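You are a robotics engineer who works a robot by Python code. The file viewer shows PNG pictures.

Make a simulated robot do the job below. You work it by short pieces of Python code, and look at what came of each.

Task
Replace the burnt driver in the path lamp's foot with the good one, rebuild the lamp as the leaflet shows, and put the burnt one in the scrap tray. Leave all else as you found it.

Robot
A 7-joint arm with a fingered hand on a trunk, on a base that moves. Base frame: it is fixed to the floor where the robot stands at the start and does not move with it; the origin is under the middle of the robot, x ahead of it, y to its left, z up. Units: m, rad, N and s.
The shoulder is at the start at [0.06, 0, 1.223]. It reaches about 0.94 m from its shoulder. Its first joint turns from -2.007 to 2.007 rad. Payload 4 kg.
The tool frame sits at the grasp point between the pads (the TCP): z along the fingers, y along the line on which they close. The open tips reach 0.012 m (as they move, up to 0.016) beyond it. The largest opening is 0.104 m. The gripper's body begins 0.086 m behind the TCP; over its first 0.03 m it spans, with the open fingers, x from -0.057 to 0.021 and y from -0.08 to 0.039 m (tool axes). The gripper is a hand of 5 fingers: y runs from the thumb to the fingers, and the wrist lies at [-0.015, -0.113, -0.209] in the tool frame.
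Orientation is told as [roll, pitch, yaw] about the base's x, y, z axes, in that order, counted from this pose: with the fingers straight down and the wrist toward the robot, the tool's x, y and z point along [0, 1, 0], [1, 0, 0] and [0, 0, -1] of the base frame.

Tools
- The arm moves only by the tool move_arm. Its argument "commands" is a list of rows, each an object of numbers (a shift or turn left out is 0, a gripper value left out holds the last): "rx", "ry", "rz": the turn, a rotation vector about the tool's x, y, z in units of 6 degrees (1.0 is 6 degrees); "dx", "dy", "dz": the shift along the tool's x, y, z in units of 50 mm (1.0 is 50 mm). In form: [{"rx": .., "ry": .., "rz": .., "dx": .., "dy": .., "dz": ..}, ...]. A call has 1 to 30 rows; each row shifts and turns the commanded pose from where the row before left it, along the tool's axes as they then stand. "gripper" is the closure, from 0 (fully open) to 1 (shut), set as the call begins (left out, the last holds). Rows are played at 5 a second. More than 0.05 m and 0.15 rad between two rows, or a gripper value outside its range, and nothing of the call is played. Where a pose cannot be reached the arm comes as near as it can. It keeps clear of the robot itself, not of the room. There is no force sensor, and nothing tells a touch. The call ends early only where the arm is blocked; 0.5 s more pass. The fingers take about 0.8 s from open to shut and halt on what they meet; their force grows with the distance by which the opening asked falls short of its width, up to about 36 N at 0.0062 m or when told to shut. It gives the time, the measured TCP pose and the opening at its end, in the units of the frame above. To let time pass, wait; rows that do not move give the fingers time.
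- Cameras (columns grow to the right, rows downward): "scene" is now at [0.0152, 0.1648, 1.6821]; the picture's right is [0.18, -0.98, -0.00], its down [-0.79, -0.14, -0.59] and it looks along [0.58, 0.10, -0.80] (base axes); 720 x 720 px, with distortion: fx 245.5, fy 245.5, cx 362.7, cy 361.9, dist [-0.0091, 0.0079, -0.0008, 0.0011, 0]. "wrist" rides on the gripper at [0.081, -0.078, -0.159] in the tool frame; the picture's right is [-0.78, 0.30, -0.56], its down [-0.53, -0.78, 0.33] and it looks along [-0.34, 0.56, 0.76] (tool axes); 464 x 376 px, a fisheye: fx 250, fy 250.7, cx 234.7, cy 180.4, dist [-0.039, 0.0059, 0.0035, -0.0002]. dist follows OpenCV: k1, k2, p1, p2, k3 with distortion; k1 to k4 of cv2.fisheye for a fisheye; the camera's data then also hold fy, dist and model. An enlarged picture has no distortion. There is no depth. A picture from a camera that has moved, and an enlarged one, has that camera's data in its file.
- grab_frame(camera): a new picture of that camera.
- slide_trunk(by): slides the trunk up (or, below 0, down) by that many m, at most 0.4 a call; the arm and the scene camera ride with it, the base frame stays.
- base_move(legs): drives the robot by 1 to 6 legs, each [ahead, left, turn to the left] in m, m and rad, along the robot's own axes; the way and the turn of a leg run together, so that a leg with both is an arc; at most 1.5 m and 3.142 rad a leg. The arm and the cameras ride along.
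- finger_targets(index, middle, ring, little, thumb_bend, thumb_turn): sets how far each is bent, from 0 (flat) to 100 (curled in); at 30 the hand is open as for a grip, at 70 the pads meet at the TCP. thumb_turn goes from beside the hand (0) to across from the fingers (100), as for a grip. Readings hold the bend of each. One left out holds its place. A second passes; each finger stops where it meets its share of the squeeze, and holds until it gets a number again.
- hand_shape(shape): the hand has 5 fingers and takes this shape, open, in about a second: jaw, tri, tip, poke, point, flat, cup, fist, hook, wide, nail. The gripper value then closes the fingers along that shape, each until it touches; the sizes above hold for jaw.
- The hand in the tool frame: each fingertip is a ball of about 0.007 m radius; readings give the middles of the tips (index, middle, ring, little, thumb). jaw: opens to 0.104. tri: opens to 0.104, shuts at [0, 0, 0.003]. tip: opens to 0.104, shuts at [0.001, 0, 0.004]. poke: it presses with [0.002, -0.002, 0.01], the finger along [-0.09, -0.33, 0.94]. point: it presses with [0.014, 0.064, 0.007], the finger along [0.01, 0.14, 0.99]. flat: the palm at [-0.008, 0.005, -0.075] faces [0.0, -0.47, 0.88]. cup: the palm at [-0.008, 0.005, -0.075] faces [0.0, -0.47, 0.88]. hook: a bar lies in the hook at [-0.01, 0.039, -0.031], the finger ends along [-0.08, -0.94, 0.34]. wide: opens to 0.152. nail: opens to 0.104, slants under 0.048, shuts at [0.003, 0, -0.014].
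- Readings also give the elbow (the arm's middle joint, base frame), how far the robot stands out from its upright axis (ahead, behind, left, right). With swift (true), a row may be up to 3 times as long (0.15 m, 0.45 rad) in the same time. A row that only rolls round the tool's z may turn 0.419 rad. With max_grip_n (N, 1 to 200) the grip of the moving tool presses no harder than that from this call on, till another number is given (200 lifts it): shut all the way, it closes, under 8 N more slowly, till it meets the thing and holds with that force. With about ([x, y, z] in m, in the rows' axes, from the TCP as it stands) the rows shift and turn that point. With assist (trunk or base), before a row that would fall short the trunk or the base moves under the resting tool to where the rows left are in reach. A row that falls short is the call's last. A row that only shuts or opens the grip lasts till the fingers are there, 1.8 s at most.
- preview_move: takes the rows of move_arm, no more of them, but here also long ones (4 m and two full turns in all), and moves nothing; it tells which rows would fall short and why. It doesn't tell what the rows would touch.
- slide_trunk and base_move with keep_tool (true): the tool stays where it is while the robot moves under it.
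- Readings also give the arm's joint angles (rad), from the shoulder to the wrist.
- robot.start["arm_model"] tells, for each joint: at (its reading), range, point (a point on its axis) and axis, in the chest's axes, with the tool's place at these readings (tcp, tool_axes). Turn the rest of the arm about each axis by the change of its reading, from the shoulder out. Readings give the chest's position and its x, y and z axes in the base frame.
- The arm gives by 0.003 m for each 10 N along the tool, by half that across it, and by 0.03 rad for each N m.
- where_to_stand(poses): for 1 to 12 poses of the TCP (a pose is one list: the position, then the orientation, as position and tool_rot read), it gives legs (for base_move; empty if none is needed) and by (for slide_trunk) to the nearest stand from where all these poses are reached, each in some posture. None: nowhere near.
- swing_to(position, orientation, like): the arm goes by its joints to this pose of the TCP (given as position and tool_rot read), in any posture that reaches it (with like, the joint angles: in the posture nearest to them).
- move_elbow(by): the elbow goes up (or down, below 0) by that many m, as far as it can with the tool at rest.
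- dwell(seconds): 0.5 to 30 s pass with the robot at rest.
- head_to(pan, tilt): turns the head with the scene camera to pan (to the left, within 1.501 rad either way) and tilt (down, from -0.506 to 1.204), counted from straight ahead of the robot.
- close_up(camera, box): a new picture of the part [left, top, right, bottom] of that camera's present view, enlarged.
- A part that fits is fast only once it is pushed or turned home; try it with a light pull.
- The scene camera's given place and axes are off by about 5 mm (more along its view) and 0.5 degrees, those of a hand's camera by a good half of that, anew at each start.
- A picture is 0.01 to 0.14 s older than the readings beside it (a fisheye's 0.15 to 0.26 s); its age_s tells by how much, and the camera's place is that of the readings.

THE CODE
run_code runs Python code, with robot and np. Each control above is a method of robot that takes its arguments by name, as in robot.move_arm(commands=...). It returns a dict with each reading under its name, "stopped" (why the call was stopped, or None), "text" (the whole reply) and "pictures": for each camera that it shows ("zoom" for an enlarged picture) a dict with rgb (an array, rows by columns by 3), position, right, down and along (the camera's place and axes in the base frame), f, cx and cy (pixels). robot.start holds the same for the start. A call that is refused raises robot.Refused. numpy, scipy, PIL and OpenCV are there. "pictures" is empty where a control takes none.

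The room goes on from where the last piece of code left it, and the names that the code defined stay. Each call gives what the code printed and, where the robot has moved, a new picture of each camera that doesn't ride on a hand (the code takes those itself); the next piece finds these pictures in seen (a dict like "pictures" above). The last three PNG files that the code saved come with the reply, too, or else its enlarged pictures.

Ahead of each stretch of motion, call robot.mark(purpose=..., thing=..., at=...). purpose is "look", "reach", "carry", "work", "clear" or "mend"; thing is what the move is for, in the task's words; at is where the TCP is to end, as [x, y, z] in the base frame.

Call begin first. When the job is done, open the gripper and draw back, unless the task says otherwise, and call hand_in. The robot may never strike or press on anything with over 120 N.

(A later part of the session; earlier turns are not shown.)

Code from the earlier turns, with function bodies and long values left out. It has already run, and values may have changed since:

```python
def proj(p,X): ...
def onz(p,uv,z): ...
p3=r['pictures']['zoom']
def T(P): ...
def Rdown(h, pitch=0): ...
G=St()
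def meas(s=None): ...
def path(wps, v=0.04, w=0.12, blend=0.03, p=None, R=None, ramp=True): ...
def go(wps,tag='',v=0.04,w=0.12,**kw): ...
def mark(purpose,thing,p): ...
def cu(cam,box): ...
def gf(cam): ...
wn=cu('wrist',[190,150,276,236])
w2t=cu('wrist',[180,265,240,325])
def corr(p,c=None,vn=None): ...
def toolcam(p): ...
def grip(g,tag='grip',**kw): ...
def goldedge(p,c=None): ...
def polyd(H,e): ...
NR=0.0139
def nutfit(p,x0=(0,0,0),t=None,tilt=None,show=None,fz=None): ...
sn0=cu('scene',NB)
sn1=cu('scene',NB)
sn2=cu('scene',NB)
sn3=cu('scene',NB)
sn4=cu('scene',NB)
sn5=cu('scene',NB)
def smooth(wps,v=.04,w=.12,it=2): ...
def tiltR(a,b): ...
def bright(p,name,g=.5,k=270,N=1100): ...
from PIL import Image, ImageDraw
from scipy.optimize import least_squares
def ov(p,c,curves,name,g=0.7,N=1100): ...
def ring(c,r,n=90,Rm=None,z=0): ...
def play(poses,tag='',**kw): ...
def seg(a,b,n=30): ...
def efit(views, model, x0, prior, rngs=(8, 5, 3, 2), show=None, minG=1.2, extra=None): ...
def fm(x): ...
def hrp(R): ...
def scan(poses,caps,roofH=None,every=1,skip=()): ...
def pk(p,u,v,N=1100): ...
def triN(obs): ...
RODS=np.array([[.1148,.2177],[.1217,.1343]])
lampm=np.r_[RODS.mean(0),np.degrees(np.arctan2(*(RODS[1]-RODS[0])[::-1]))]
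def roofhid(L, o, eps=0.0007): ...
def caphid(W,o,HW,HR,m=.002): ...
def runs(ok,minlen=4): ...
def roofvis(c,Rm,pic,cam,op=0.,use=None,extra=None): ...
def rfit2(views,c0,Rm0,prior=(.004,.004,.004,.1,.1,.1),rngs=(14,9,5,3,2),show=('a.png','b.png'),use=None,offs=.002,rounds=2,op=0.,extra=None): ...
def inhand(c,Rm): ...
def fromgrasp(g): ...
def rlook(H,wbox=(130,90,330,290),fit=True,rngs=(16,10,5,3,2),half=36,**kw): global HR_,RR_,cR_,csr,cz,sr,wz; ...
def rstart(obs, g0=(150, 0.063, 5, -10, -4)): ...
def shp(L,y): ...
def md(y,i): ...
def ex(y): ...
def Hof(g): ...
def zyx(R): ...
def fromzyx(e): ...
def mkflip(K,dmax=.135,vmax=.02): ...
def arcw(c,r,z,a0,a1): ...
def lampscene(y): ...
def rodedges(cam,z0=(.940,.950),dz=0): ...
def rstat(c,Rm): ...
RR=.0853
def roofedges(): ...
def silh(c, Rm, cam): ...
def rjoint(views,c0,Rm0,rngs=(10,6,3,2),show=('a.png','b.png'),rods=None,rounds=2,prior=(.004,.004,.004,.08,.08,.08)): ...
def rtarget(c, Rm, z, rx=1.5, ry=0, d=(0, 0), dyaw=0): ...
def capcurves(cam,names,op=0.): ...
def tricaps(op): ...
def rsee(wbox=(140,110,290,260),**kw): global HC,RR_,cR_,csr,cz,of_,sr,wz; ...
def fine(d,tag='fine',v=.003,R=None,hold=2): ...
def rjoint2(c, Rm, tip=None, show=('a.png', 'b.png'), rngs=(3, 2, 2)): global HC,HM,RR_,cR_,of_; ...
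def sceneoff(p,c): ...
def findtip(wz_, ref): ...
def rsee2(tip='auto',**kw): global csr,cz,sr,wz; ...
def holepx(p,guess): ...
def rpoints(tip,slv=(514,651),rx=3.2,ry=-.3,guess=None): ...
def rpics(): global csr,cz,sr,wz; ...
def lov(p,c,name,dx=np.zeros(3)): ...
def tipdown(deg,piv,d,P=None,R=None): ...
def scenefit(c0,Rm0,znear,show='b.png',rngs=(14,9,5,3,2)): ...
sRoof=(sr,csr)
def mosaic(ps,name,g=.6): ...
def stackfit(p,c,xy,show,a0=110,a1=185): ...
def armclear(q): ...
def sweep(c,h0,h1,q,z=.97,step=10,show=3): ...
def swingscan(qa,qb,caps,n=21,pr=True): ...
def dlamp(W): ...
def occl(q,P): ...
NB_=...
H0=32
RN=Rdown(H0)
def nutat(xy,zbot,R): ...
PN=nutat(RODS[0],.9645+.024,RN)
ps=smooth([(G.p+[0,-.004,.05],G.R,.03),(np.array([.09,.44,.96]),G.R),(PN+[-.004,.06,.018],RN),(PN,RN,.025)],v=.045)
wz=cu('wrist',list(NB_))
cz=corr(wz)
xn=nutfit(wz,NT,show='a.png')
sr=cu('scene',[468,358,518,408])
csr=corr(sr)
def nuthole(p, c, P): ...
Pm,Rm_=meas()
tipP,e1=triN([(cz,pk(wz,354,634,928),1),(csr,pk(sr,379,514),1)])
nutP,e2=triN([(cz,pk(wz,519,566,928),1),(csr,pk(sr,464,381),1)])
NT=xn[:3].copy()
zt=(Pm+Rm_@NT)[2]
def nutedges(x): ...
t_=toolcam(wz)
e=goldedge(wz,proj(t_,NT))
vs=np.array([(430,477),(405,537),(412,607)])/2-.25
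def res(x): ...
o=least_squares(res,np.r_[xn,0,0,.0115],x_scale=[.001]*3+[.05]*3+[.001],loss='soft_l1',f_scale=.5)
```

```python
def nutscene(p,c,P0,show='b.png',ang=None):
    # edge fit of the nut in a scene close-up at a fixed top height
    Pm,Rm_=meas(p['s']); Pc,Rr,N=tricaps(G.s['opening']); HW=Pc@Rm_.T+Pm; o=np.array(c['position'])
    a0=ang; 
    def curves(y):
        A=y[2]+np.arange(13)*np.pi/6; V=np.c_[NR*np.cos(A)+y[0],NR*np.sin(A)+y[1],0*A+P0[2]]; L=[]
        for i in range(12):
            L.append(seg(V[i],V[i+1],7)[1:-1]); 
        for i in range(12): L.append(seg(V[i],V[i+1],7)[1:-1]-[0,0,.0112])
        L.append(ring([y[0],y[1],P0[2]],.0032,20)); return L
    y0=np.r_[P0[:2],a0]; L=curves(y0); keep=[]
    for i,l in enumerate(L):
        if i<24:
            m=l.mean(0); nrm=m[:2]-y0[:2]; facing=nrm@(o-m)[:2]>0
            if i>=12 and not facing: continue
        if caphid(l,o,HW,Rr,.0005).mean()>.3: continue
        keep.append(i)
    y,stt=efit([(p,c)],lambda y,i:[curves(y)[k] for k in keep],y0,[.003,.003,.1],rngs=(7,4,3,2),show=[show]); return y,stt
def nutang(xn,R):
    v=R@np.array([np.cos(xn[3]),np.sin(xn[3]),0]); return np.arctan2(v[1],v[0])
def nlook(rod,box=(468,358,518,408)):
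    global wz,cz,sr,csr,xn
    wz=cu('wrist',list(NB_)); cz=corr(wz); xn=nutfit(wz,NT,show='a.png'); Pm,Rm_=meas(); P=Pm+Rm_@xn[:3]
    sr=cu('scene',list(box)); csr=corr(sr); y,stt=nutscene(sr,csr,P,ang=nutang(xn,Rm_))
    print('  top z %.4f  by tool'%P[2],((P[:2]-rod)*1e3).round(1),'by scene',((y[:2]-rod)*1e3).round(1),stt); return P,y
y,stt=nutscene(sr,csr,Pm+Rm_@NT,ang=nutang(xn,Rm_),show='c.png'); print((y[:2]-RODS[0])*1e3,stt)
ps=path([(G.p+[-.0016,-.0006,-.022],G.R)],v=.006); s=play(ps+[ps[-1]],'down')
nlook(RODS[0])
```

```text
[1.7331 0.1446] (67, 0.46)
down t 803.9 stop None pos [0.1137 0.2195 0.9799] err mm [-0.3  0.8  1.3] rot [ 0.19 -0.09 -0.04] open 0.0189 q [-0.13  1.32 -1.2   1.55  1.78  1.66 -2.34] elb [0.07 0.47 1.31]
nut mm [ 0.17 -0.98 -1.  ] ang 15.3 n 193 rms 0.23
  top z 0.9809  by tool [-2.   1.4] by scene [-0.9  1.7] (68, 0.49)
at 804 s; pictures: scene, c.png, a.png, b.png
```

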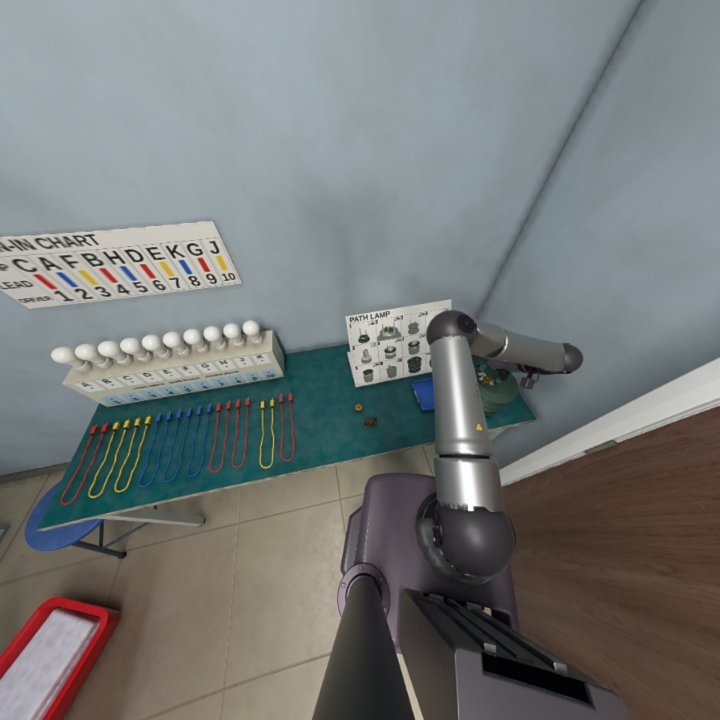

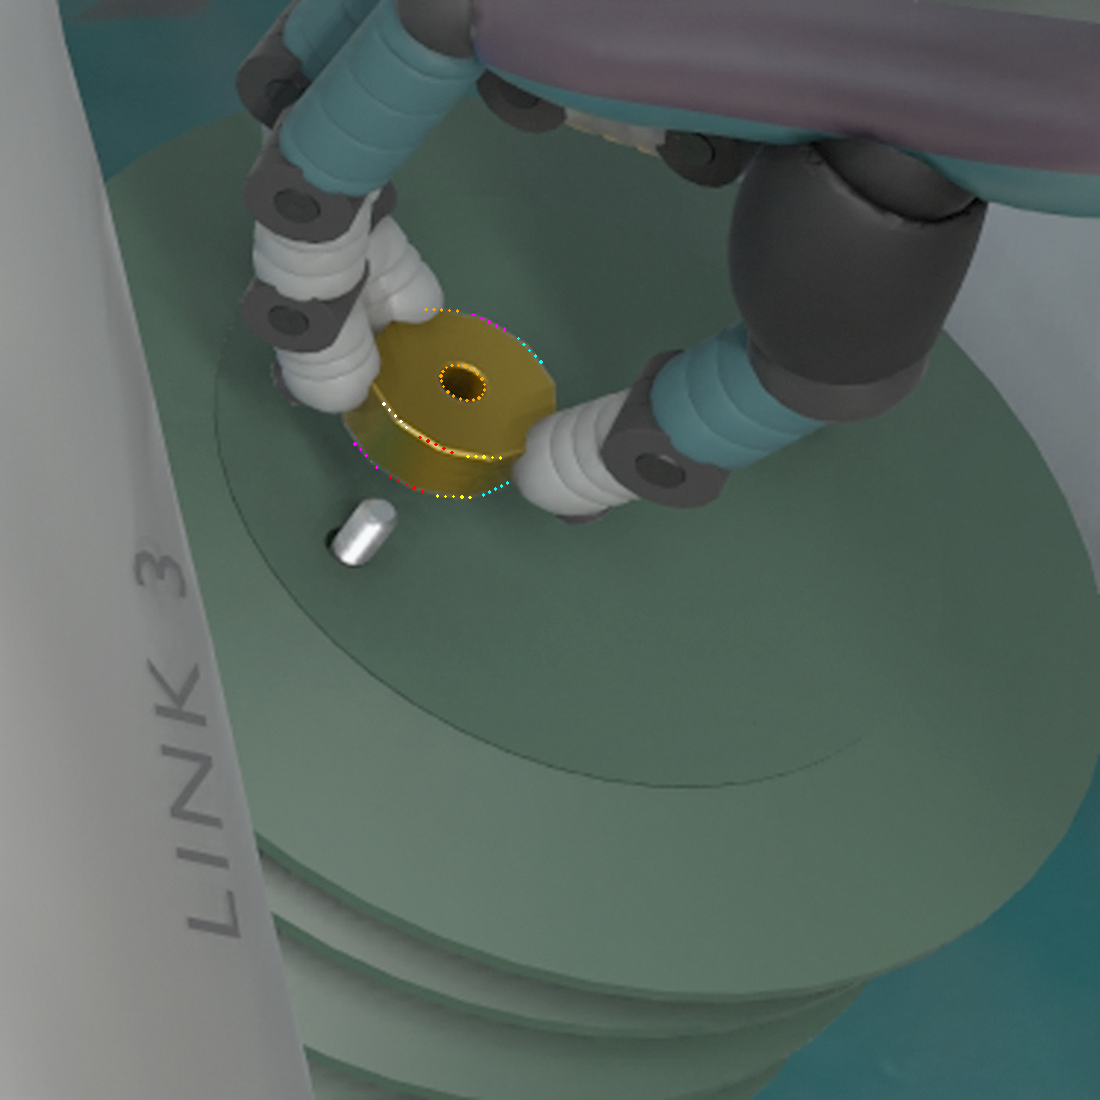

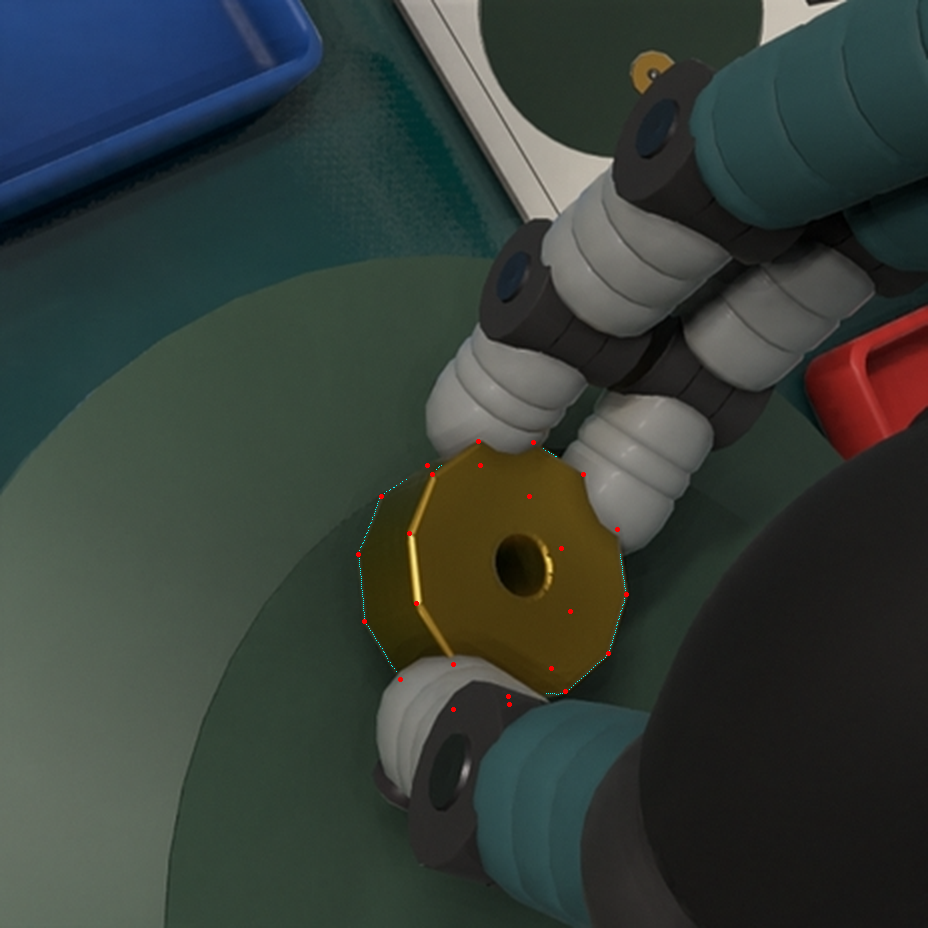

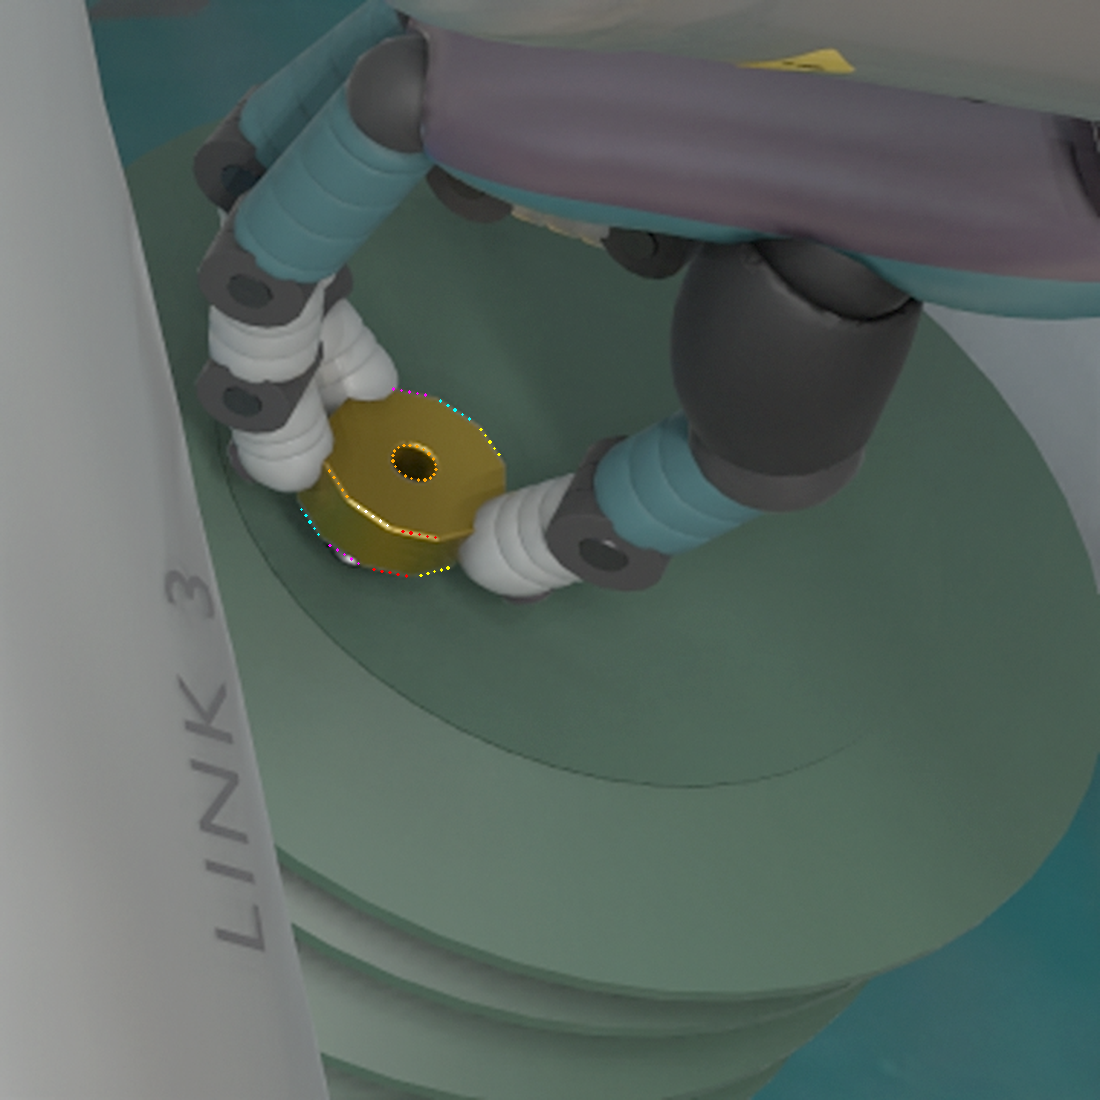

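```python
# the seated roof in the scene frame, and the rods relative to it
def roofcirc(c): return [ring([c[0],c[1],c[2]+.003],RR,180),ring([c[0],c[1],c[2]+.0134],.055,150)]
def visruns(L,cam,pic,op,nut=None,m=.002):
    Pm,Rm_=meas(pic['s']); Pc,Rr,N=tricaps(op); k=(N!='cam')|(pic['cam']=='scene'); HW=(Pc@Rm_.T+Pm)[k]; HR=Rr[k]
    for n_ in (nut or []): HW=np.vstack([HW,np.array(n_)-[0,0,.0055]]); HR=np.r_[HR,.0155]
    ok=~caphid(L,np.array(cam['position']),HW,HR,m); return [r for r in runs(ok)]
def rooffit(pic,cam,c0,op,nut=None,show=None,prior=(.003,.003,.003),rngs=(8,5,3,2),fixz=False):
    Cc=roofcirc(c0); o=np.array(cam['position']); sel=[]
    for j,L in enumerate(Cc):
        for r in visruns(L,cam,pic,op,nut):
            r=np.array(r); rad=L[r,:2]-c0[:2]; facing=(rad*(o[:2]-L[r,:2])).sum(1)/np.linalg.norm(rad,axis=1)/np.linalg.norm(o-L[r],axis=1)
            keep=(facing<0.02) if j==0 else np.ones(len(r),bool)
            for rr in runs(np.r_[keep,False]): sel.append((j,r[rr]))
            if j==0:
                for rr in runs(np.r_[facing>.1,False]): sel+= [(2,r[rr]),(0,r[rr])]
    def md(y,i):
        yy=y.copy()
        if fixz: yy[2]=c0[2]
        Cc=roofcirc(yy); Cc.append(Cc[0]-[0,0,.003]); return [Cc[j][r] for j,r in sel]
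    y,stt=efit([(pic,cam)],md,np.array(c0),prior,rngs=rngs,show=[show] if show else None,minG=.8)
    if fixz: y[2]=c0[2]
    return y,stt
ZR=.9388
cRoof,stt=rooffit(*sRoof,np.r_[lampm[:2],ZR],.013,show='c.png',fixz=True); print(cRoof,stt)
rt=[onz(sRoof[1],pk(sRoof[0],450,450),.9645),onz(sRoof[1],pk(sRoof[0],765,359),.9645)]; RODREL=np.array(rt)-cRoof; print(rt,RODREL)
def wroof(nut=None,show='a.png',c0=None):
    global ww,cww
    ww=cu('wrist',[120,110,340,330]); cww=corr(ww)
    y,stt=rooffit(ww,cww,cRoof if c0 is None else c0,G.s['opening'],nut,show); print('  roof by wrist',((y-cRoof)*1e3).round(1),stt); return y
Pm,Rm_=meas(); P=Pm+Rm_@xn[:3]
y=wroof([P]); print('nut-rod',((P-(y+RODREL[0]))*1e3).round(1))
xn2=nutfit(wz,NT,fz=.0002); print('nut-rod',((Pm+Rm_@xn2[:3]-(y+RODREL[0]))*1e3).round(1), G.s['fingertips'])
```

```text
[0.1191 0.1759 0.9388] (312, 0.55)
[array([0.115 , 0.2178, 0.9645]), array([0.1219, 0.1346, 0.9645])] [[-0.004   0.0419  0.0257]
 [ 0.0028 -0.0413  0.0257]]
  roof by wrist [-0.9  0.5  0.2] (183, 0.55)
nut-rod [-1.3  0.7 16.2]
nut mm [-0.43 -0.53  0.2 ] ang 15.5 n 193 rms 0.41
nut-rod [-0.6  0.5 15. ] [[0.0082, 0.0156, 0.0038], [-0.0092, 0.0138, 0.0033], [-0.0247, -0.0041, -0.0655], [-0.037, -0.0054, -0.0706], [0.0002, -0.0192, 0.0027]]
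at 804 s; pictures: c.png, a.png
```

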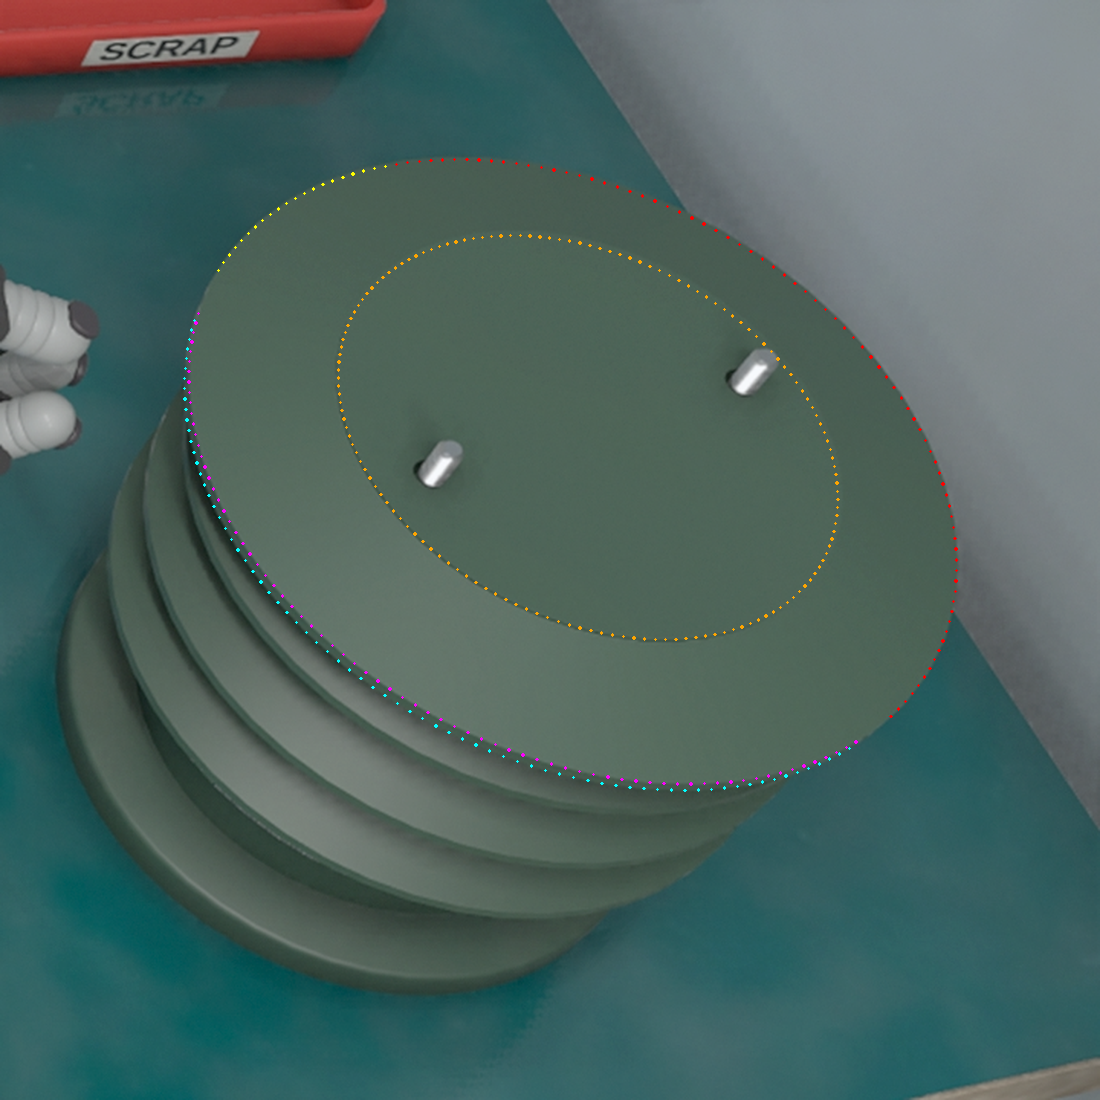

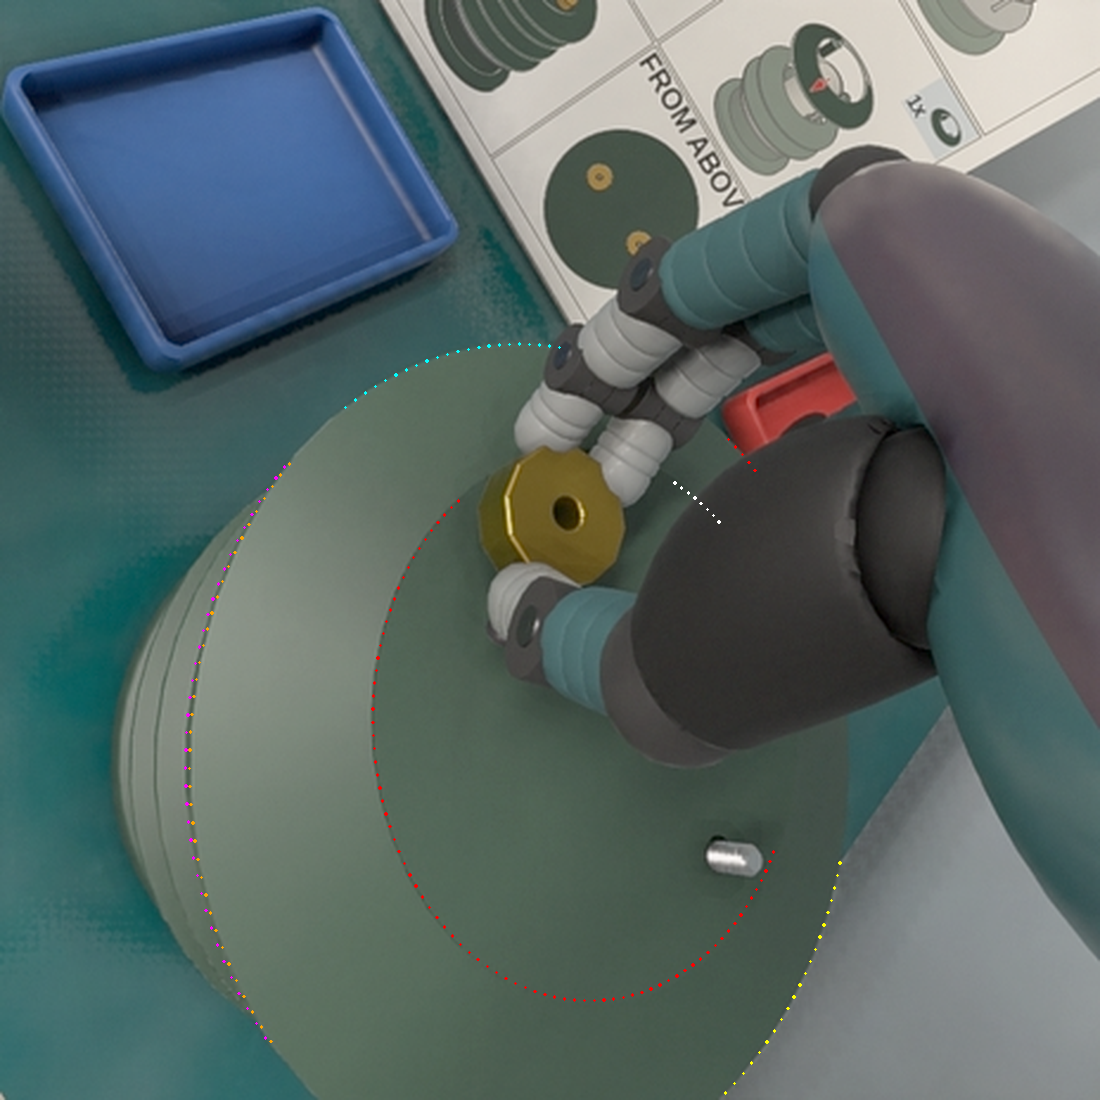

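```python
ps=path([(G.p+[.0008,-.0007,-.002],G.R,.002),(G.p+[.0008,-.0007,-.007],G.R,.0015)],ramp=False); s=play(ps+[ps[-1]],'set')
nlook(RODS[0]); Pm,Rm_=meas(); P=Pm+Rm_@xn[:3]
y=wroof([P],show='c.png'); print('nut-rod',((P-(y+RODREL[0]))*1e3).round(1),G.s['fingertips'])
```

```text
set t 805.2 stop None pos [0.1157 0.2196 0.9779] err mm [0.8 1.6 6.3] rot [ 0.15 -0.24  0.08] open 0.0183 q [-0.13  1.33 -1.21  1.55  1.79  1.67 -2.33] elb [0.07 0.47 1.3 ]
nut mm [ 0.44 -1.14 -2.63] ang 15.5 n 186 rms 0.16
  top z 0.9805  by tool [-0.3  1.7] by scene [-0.6  2. ] (73, 0.26)
  roof by wrist [-2.2  0.7  1.4] (190, 0.5)
nut-rod [ 1.6  0.9 14.7] [[0.0082, 0.0156, 0.0038], [-0.0083, 0.0142, 0.0026], [-0.0247, -0.0041, -0.0655], [-0.037, -0.0054, -0.0706], [0.0008, -0.0193, 0.0029]]
at 805 s; pictures: scene, a.png, b.png, c.png
```

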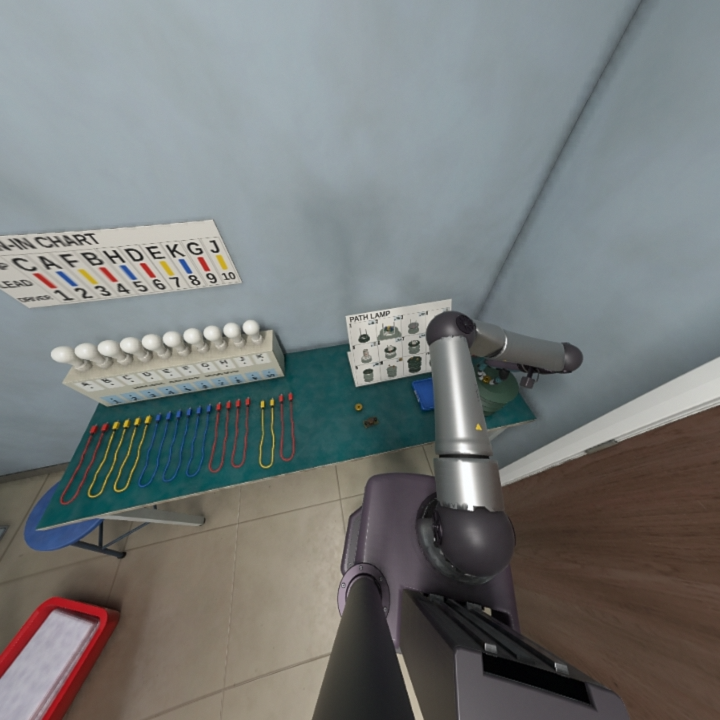

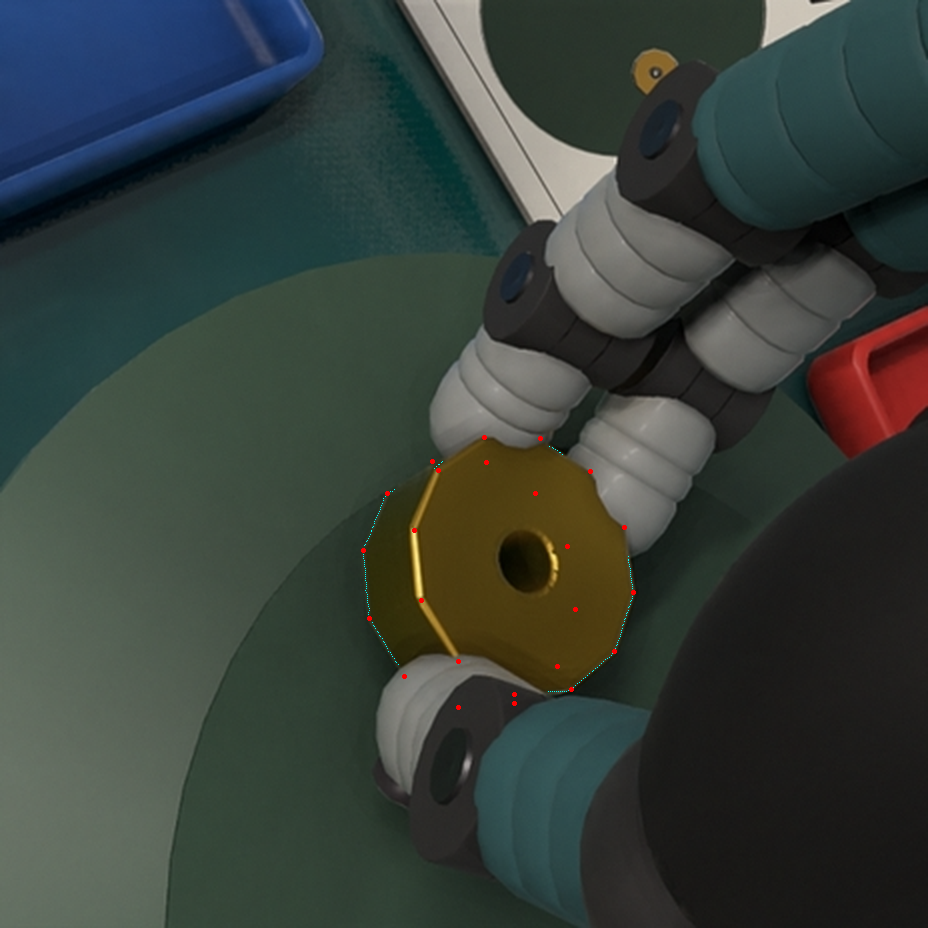

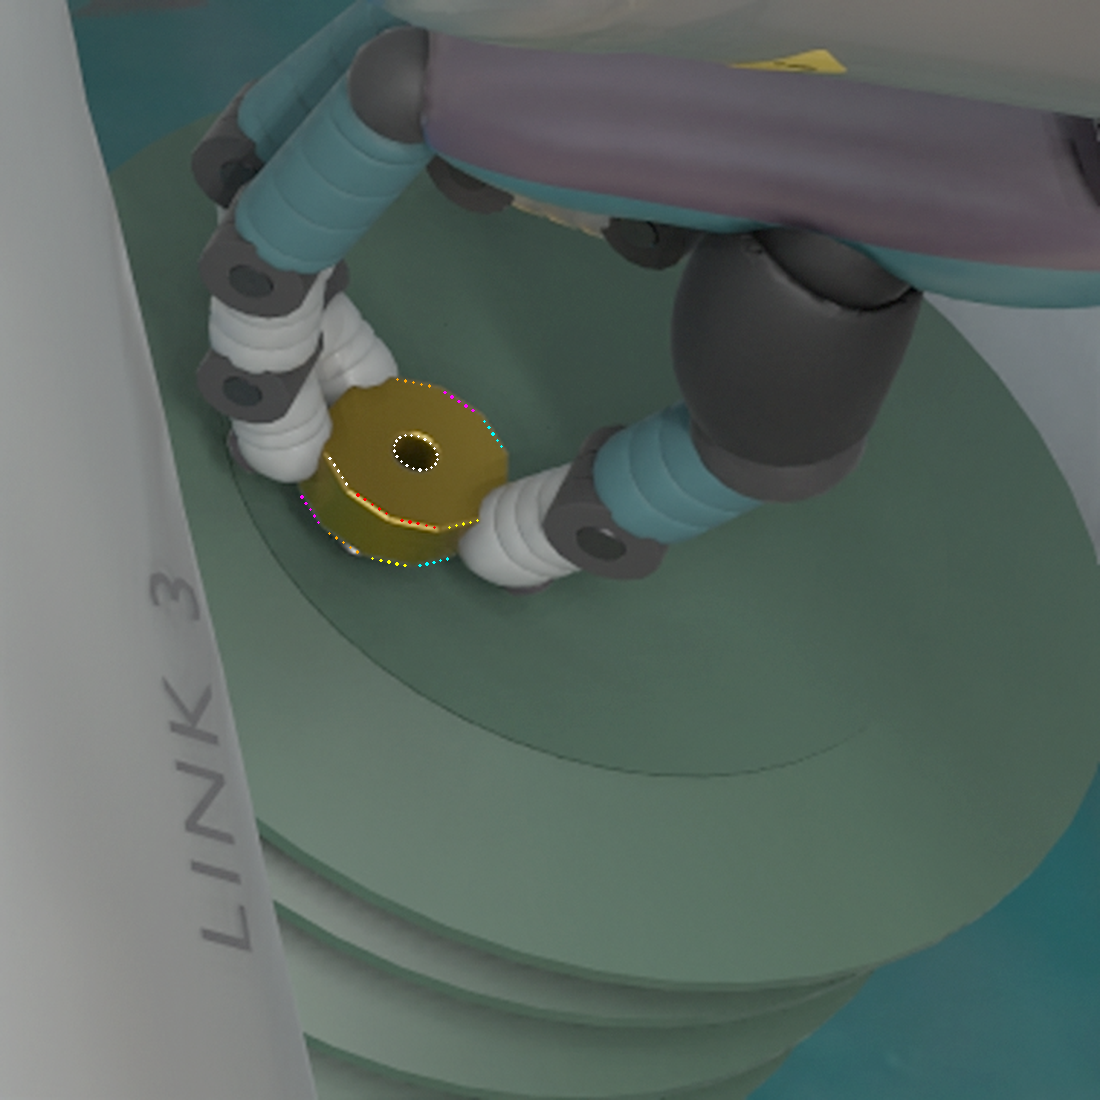

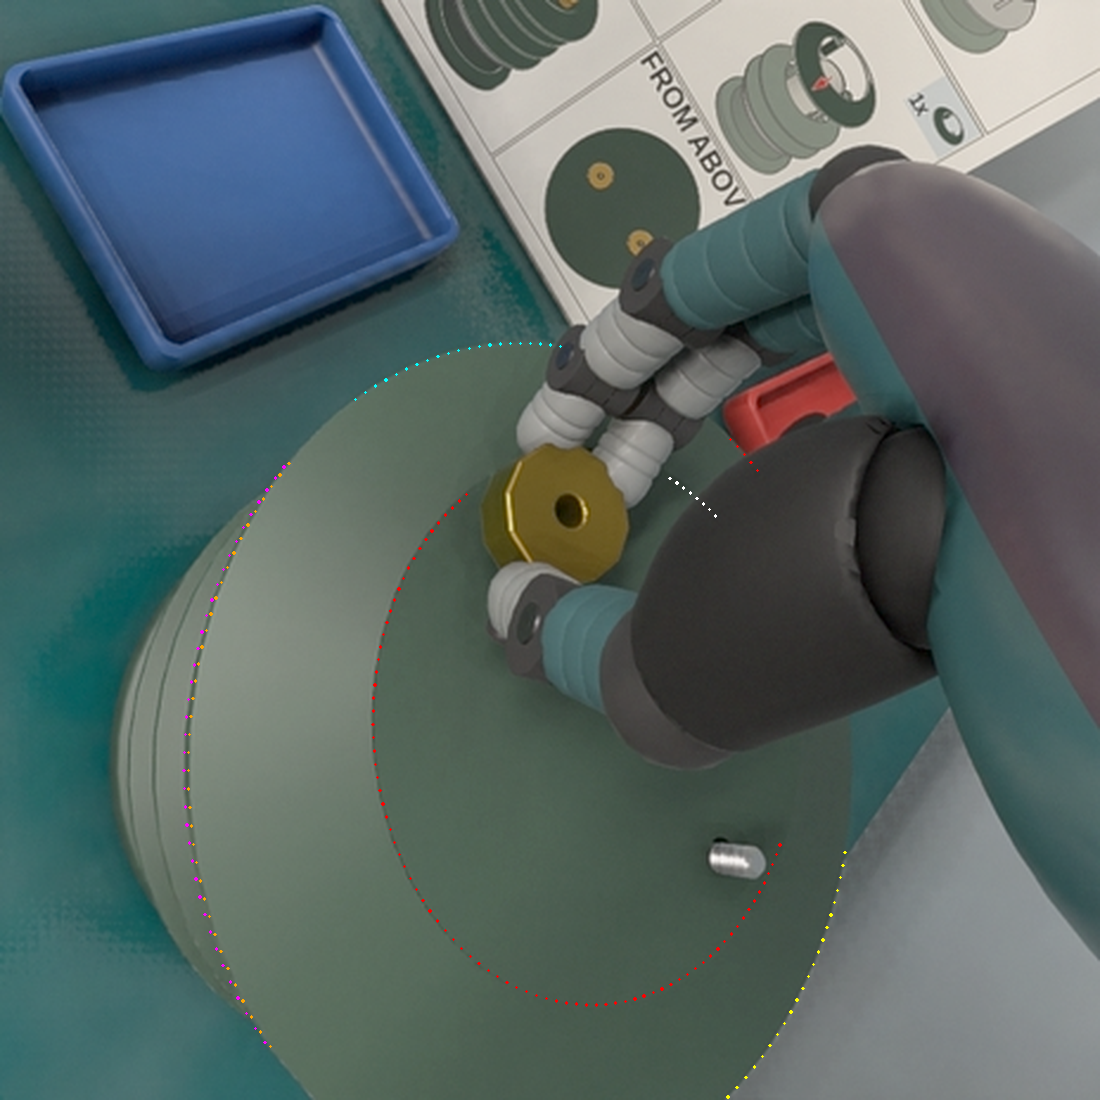

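```python
import inspect
print(G.p, hrp(G.R))
print({k:v for k,v in G.s.items() if k not in ('pictures','text')})
```

```text
[0.1149 0.218  0.9716] [32. -0.  0.]
{'stopped': None, 'time_s': 805.2, 'position': [0.6994, -0.007, 0.9779], 'tool_rot': [0.0, -0.005, 1.333], 'opening': 0.0183, 'shape': 'tri', 'bend': [64.0, 66.0, 100.0, 100.0, 60.0, 100.0], 'fingertips': [[0.0082, 0.0156, 0.0038], [-0.0083, 0.0142, 0.0026], [-0.0247, -0.0041, -0.0655], [-0.037, -0.0054, -0.0706], [0.0008, -0.0193, 0.0029]], 'joint angles': [-0.131, 1.332, -1.213, 1.546, 1.791, 1.672, -2.33], 'elbow': [0.4931, 0.1439, 1.3023], "joints allow a turn about the tool's z of": [1.745, -1.047], 'trunk travel left (down, up)': [-0.803, 0.187], 'robot x, y, heading': [0.1404, -0.0465, 0.388], 'stands out': [0.596, 0.276, 0.276, 0.33], 'chest position': [0.1417, -0.0483, 1.2213], 'chest axes': [[0.9256, 0.3785, -0.0006], [-0.3785, 0.9256, -0.0007], [0.0002, 0.0009, 1.0]], 'head pan, tilt': [0.176, 0.935]}
at 805 s; pictures: none, as the robot has not moved
```

```python
w1=cu('wrist',list(NB_)); s1=cu('scene',[468,358,518,408]); wf=gf('wrist')
Image.fromarray(w1['rgb']).save('a.png'); Image.fromarray(s1['rgb']).save('b.png'); Image.fromarray(wf['rgb']).resize((928,752),Image.LANCZOS).save('c.png')
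print(NB_, NT)
```

```text
(165, 150, 285, 270) [-0.0001 -0.0008  0.0006]
at 805 s; pictures: a.png, b.png, c.png
```

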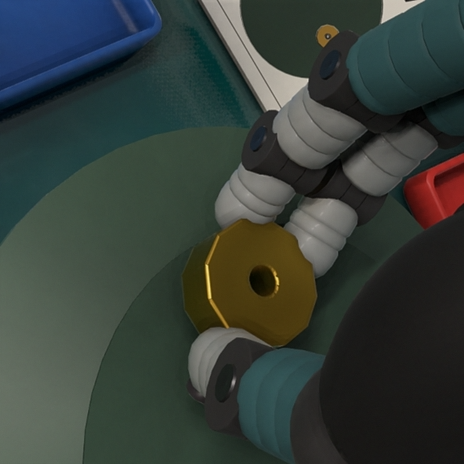

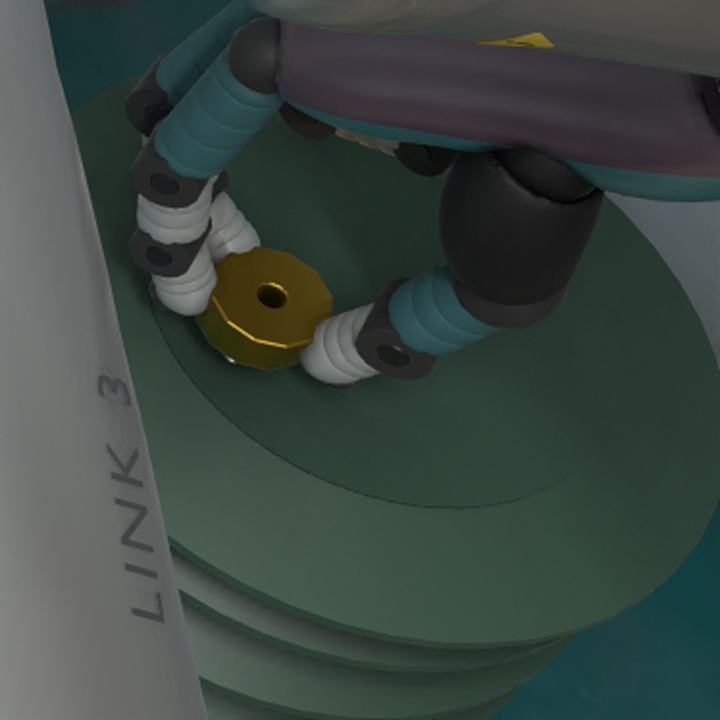

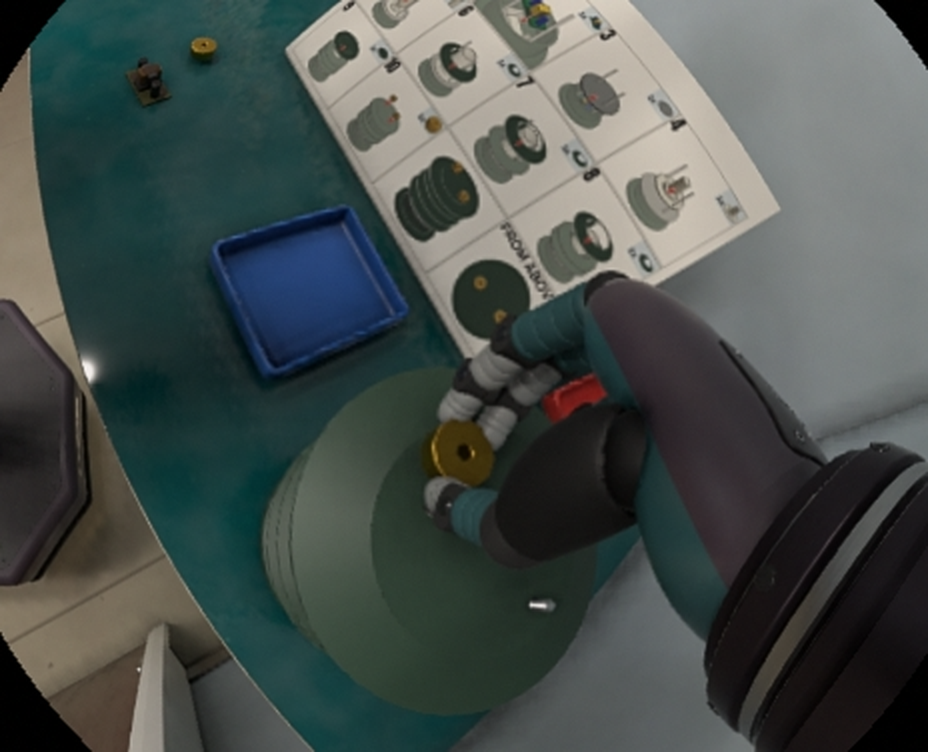

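```python
a=cu('wrist',[82,4,122,44]); b=cu('wrist',[250,282,290,322]); c=cu('scene',[365,385,405,425])
d=cu('wrist',[165,30,235,100])
def tile(ps,sz=464):
    ims=[Image.fromarray(bright(p['rgb']) if False else p['rgb']).resize((sz,sz),Image.LANCZOS) for p in ps]
    W=Image.new('RGB',(sz*len(ims),sz))
    for i,m in enumerate(ims): W.paste(m,(i*sz,0))
    return W
tile([a,b]).save('a.png'); tile([c,d]).save('b.png')
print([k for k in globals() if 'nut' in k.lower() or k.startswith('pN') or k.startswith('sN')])
```

```text
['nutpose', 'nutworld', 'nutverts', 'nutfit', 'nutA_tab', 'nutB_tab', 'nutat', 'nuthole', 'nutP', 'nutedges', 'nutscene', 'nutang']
at 805 s; pictures: a.png, b.png
```

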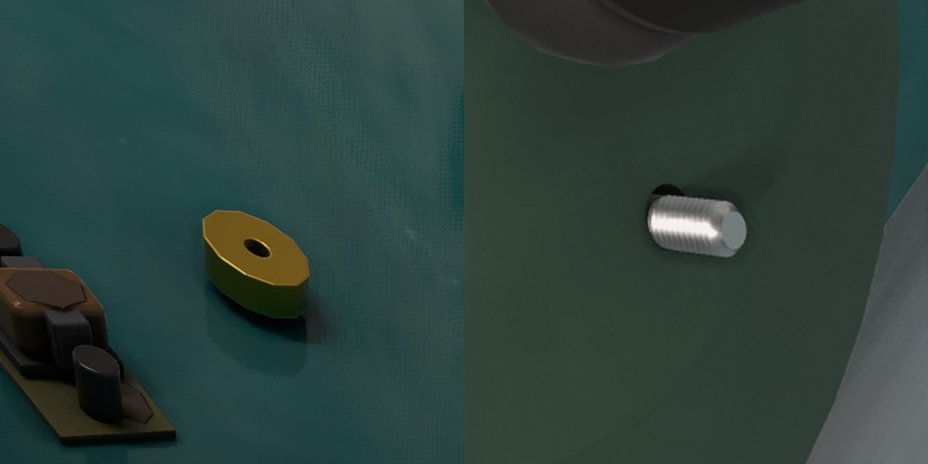

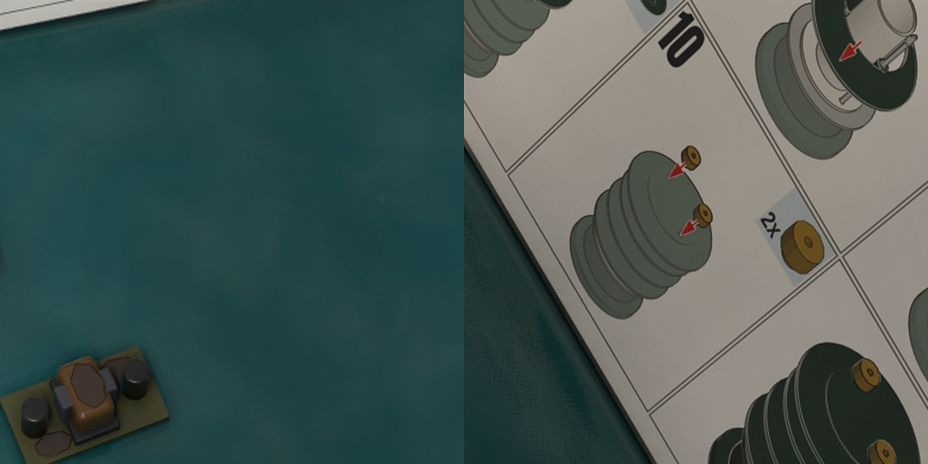

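```python
L=[]
for k,v in list(globals().items()):
    if isinstance(v,dict) and 'rgb' in v:
        t=v.get('s',{}).get('time_s') if isinstance(v.get('s'),dict) else None
        L.append((t if t is not None else -1,k,v.get('cam'),v['rgb'].shape[:2],round(float(v.get('f',0)))))
L.sort(key=lambda x:x[0]); print([l for l in L if l[0]<260]); print(len(L))
```

```text
[(-1, 'S0', None, (720, 720), 246), (-1, 'W0', None, (376, 464), 250), (-1, 'p3', None, (720, 720), 2945), (-1, 'wz2', None, (464, 464), 711), (-1, 'Wa', None, (464, 464), 379), (-1, 'Wb', None, (376, 464), 250), (2.7, 'Wa_', 'wrist', (464, 464), 379), (4.7, 'wn', 'wrist', (464, 464), 1309), (4.7, 'w2t', 'wrist', (464, 464), 1438), (4.7, 'cwn', 'wrist', (464, 464), 1309), (7.8, 's3', 'scene', (720, 720), 2522), (7.8, 'w3b', 'wrist', (464, 464), 522), (7.8, 'c3', 'scene', (720, 720), 2522), (7.8, 'p', 'scene', (720, 720), 2522), (8.9, 's4', 'scene', (720, 720), 2522), (9.6, 'sb', 'scene', (720, 720), 2522), (11.7, 'w6', 'wrist', (464, 464), 1076), (12.8, 'w7', 'wrist', (464, 464), 1075), (14.4, 'w8', 'wrist', (464, 464), 1076), (16.1, 'w9', 'wrist', (464, 464), 1076), (18.0, 'sa_', 'scene', (720, 720), 2522), (18.0, 'w10', 'wrist', (464, 464), 1076), (19.2, 'w11', 'wrist', (464, 464), 1076), (19.2, 'sb2', 'scene', (720, 720), 2522), (23.8, 'sn0', 'scene', (720, 720), 3923), (30.9, 'sn1', 'scene', (720, 720), 3923), (43.4, 'sn2', 'scene', (720, 720), 3923), (53.6, 'sn3', 'scene', (720, 720), 3923), (54.4, 'sn4', 'scene', (720, 720), 3923), (64.7, 'sn5', 'scene', (720, 720), 3923), (121.2, 'wpa', 'wrist', (464, 464), 1076), (129.8, 'sB0', 'scene', (720, 720), 2522), (133.9, 'sB1', 'scene', (720, 720), 2522), (228.4, 'wb', 'wrist', (464, 464), 1076), (228.4, 'last', 'scene', (720, 720), 3923), (228.4, 'new', 'scene',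 (720, 720), 3923), (235.2, 'wpb', 'wrist', (464, 464), 1076), (238.9, 'h80', 'wrist', (464, 464), 537), (240.4, 'h84', 'wrist', (464, 464), 918), (247.9, 'wu2', 'wrist', (464, 464), 1053), (249.6, 'wu', 'wrist', (464, 464), 751), (249.6, 'su', 'scene', (720, 720), 3527), (251.2, 'wr0', 'wrist', (464, 464), 630), (251.2, 'sr0', 'scene', (720, 720), 2522), (251.2, 'now', 'scene', (720, 720), 2522), (253.1, 'wr1', 'wrist', (464, 464), 630), (253.1, 'sr1', 'scene', (720, 720), 2522), (255.4, 'wr2', 'wrist', (464, 464), 630), (255.4, 'sr2', 'scene', (720, 720), 2522), (257.5, 'wl', 'wrist', (464, 464), 782), (257.5, 'w2_', 'wrist', (464, 464), 866), (257.5, 'w3_', 'wrist', (464, 464), 1500)]
139
at 805 s; pictures: none, as the robot has not moved
```

```python
tile([p3,wn,w2t],520).save('a.png'); tile([sn0,sn1,sn2],520).save('b.png'); tile([sn3,sn4,sn5],520).save('c.png')
for n in ['sn0','sn1','sn2','sn3','sn4','sn5','w6','w7','w8','w9','w10','w11','sB0','sB1','wpa','wb']:
    p_=globals()[n]; s_=p_['s']; print(n,s_['time_s'],T(s_['position']).round(4),s_['opening'],np.round(np.degrees(s_['tool_rot']),1),p_['cmd'][0].round(4))
```

```text
sn0 23.8 [0.1305 0.2083 0.9699] 0.0425 [ -0.2   0.  -55.7] [0.1318 0.2076 0.967 ]
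sn1 30.9 [0.1322 0.2094 0.967 ] 0.0183 [-0.2  0.1 74.3] [0.1321 0.209  0.967 ]
sn2 43.4 [0.1327 0.2087 0.9695] 0.0189 [-0.4  0.1 84.3] [0.1309 0.2091 0.9695]
sn3 53.6 [0.1312 0.2089 0.9693] 0.019 [-0.1  0.  94.3] [0.1308 0.2102 0.97  ]
sn4 54.4 [0.13   0.2092 0.9708] 0.0179 [ 0.   0.1 94.7] [0.1308 0.2102 0.974 ]
sn5 64.7 [0.1323 0.2083 0.9715] 0.0184 [-0.2  0.  94.4] [0.1312 0.2093 0.9744]
w6 11.7 [0.1326 0.2119 0.97  ] 0.0212 [-0.3  0.  24.1] [0.1318 0.2097 0.969 ]
w7 12.8 [0.132  0.21   0.9709] 0.0183 [-0.2  0.2 23.9] [0.1318 0.2097 0.973 ]
w8 14.4 [0.1308 0.2108 0.9673] 0.0352 [-0.3  0.  24. ] [0.1315 0.2087 0.9665]
w9 16.1 [0.1314 0.2109 0.9662] 0.0192 [-0.2  0.  24. ] [0.1315 0.2087 0.9665]
w10 18.0 [0.1304 0.2105 0.967 ] 0.0183 [-0.2  0.2 59. ] [0.1303 0.2083 0.967 ]
w11 19.2 [0.1306 0.2112 0.9676] 0.0178 [ 0.2  0.2 59.2] [0.1303 0.2083 0.974 ]
sB0 129.8 [0.1425 0.1273 0.968 ] 0.0221 [ -0.2  -0.2 -85.5] [0.1421 0.1268 0.9688]
sB1 133.9 [0.1432 0.1259 0.9683] 0.0198 [-0.1 -0.4 34.3] [0.1421 0.1268 0.9696]
wpa 121.2 [0.0748 0.5282 0.813 ] 0.0427 [-0.3  0.  44.3] [0.075  0.53   0.8145]
wb 228.4 [0.1423 0.1255 0.9718] 0.018 [ 0.  -0.2 79.8] [0.1421 0.1268 0.9751]
at 805 s; pictures: a.png, b.png, c.png
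```

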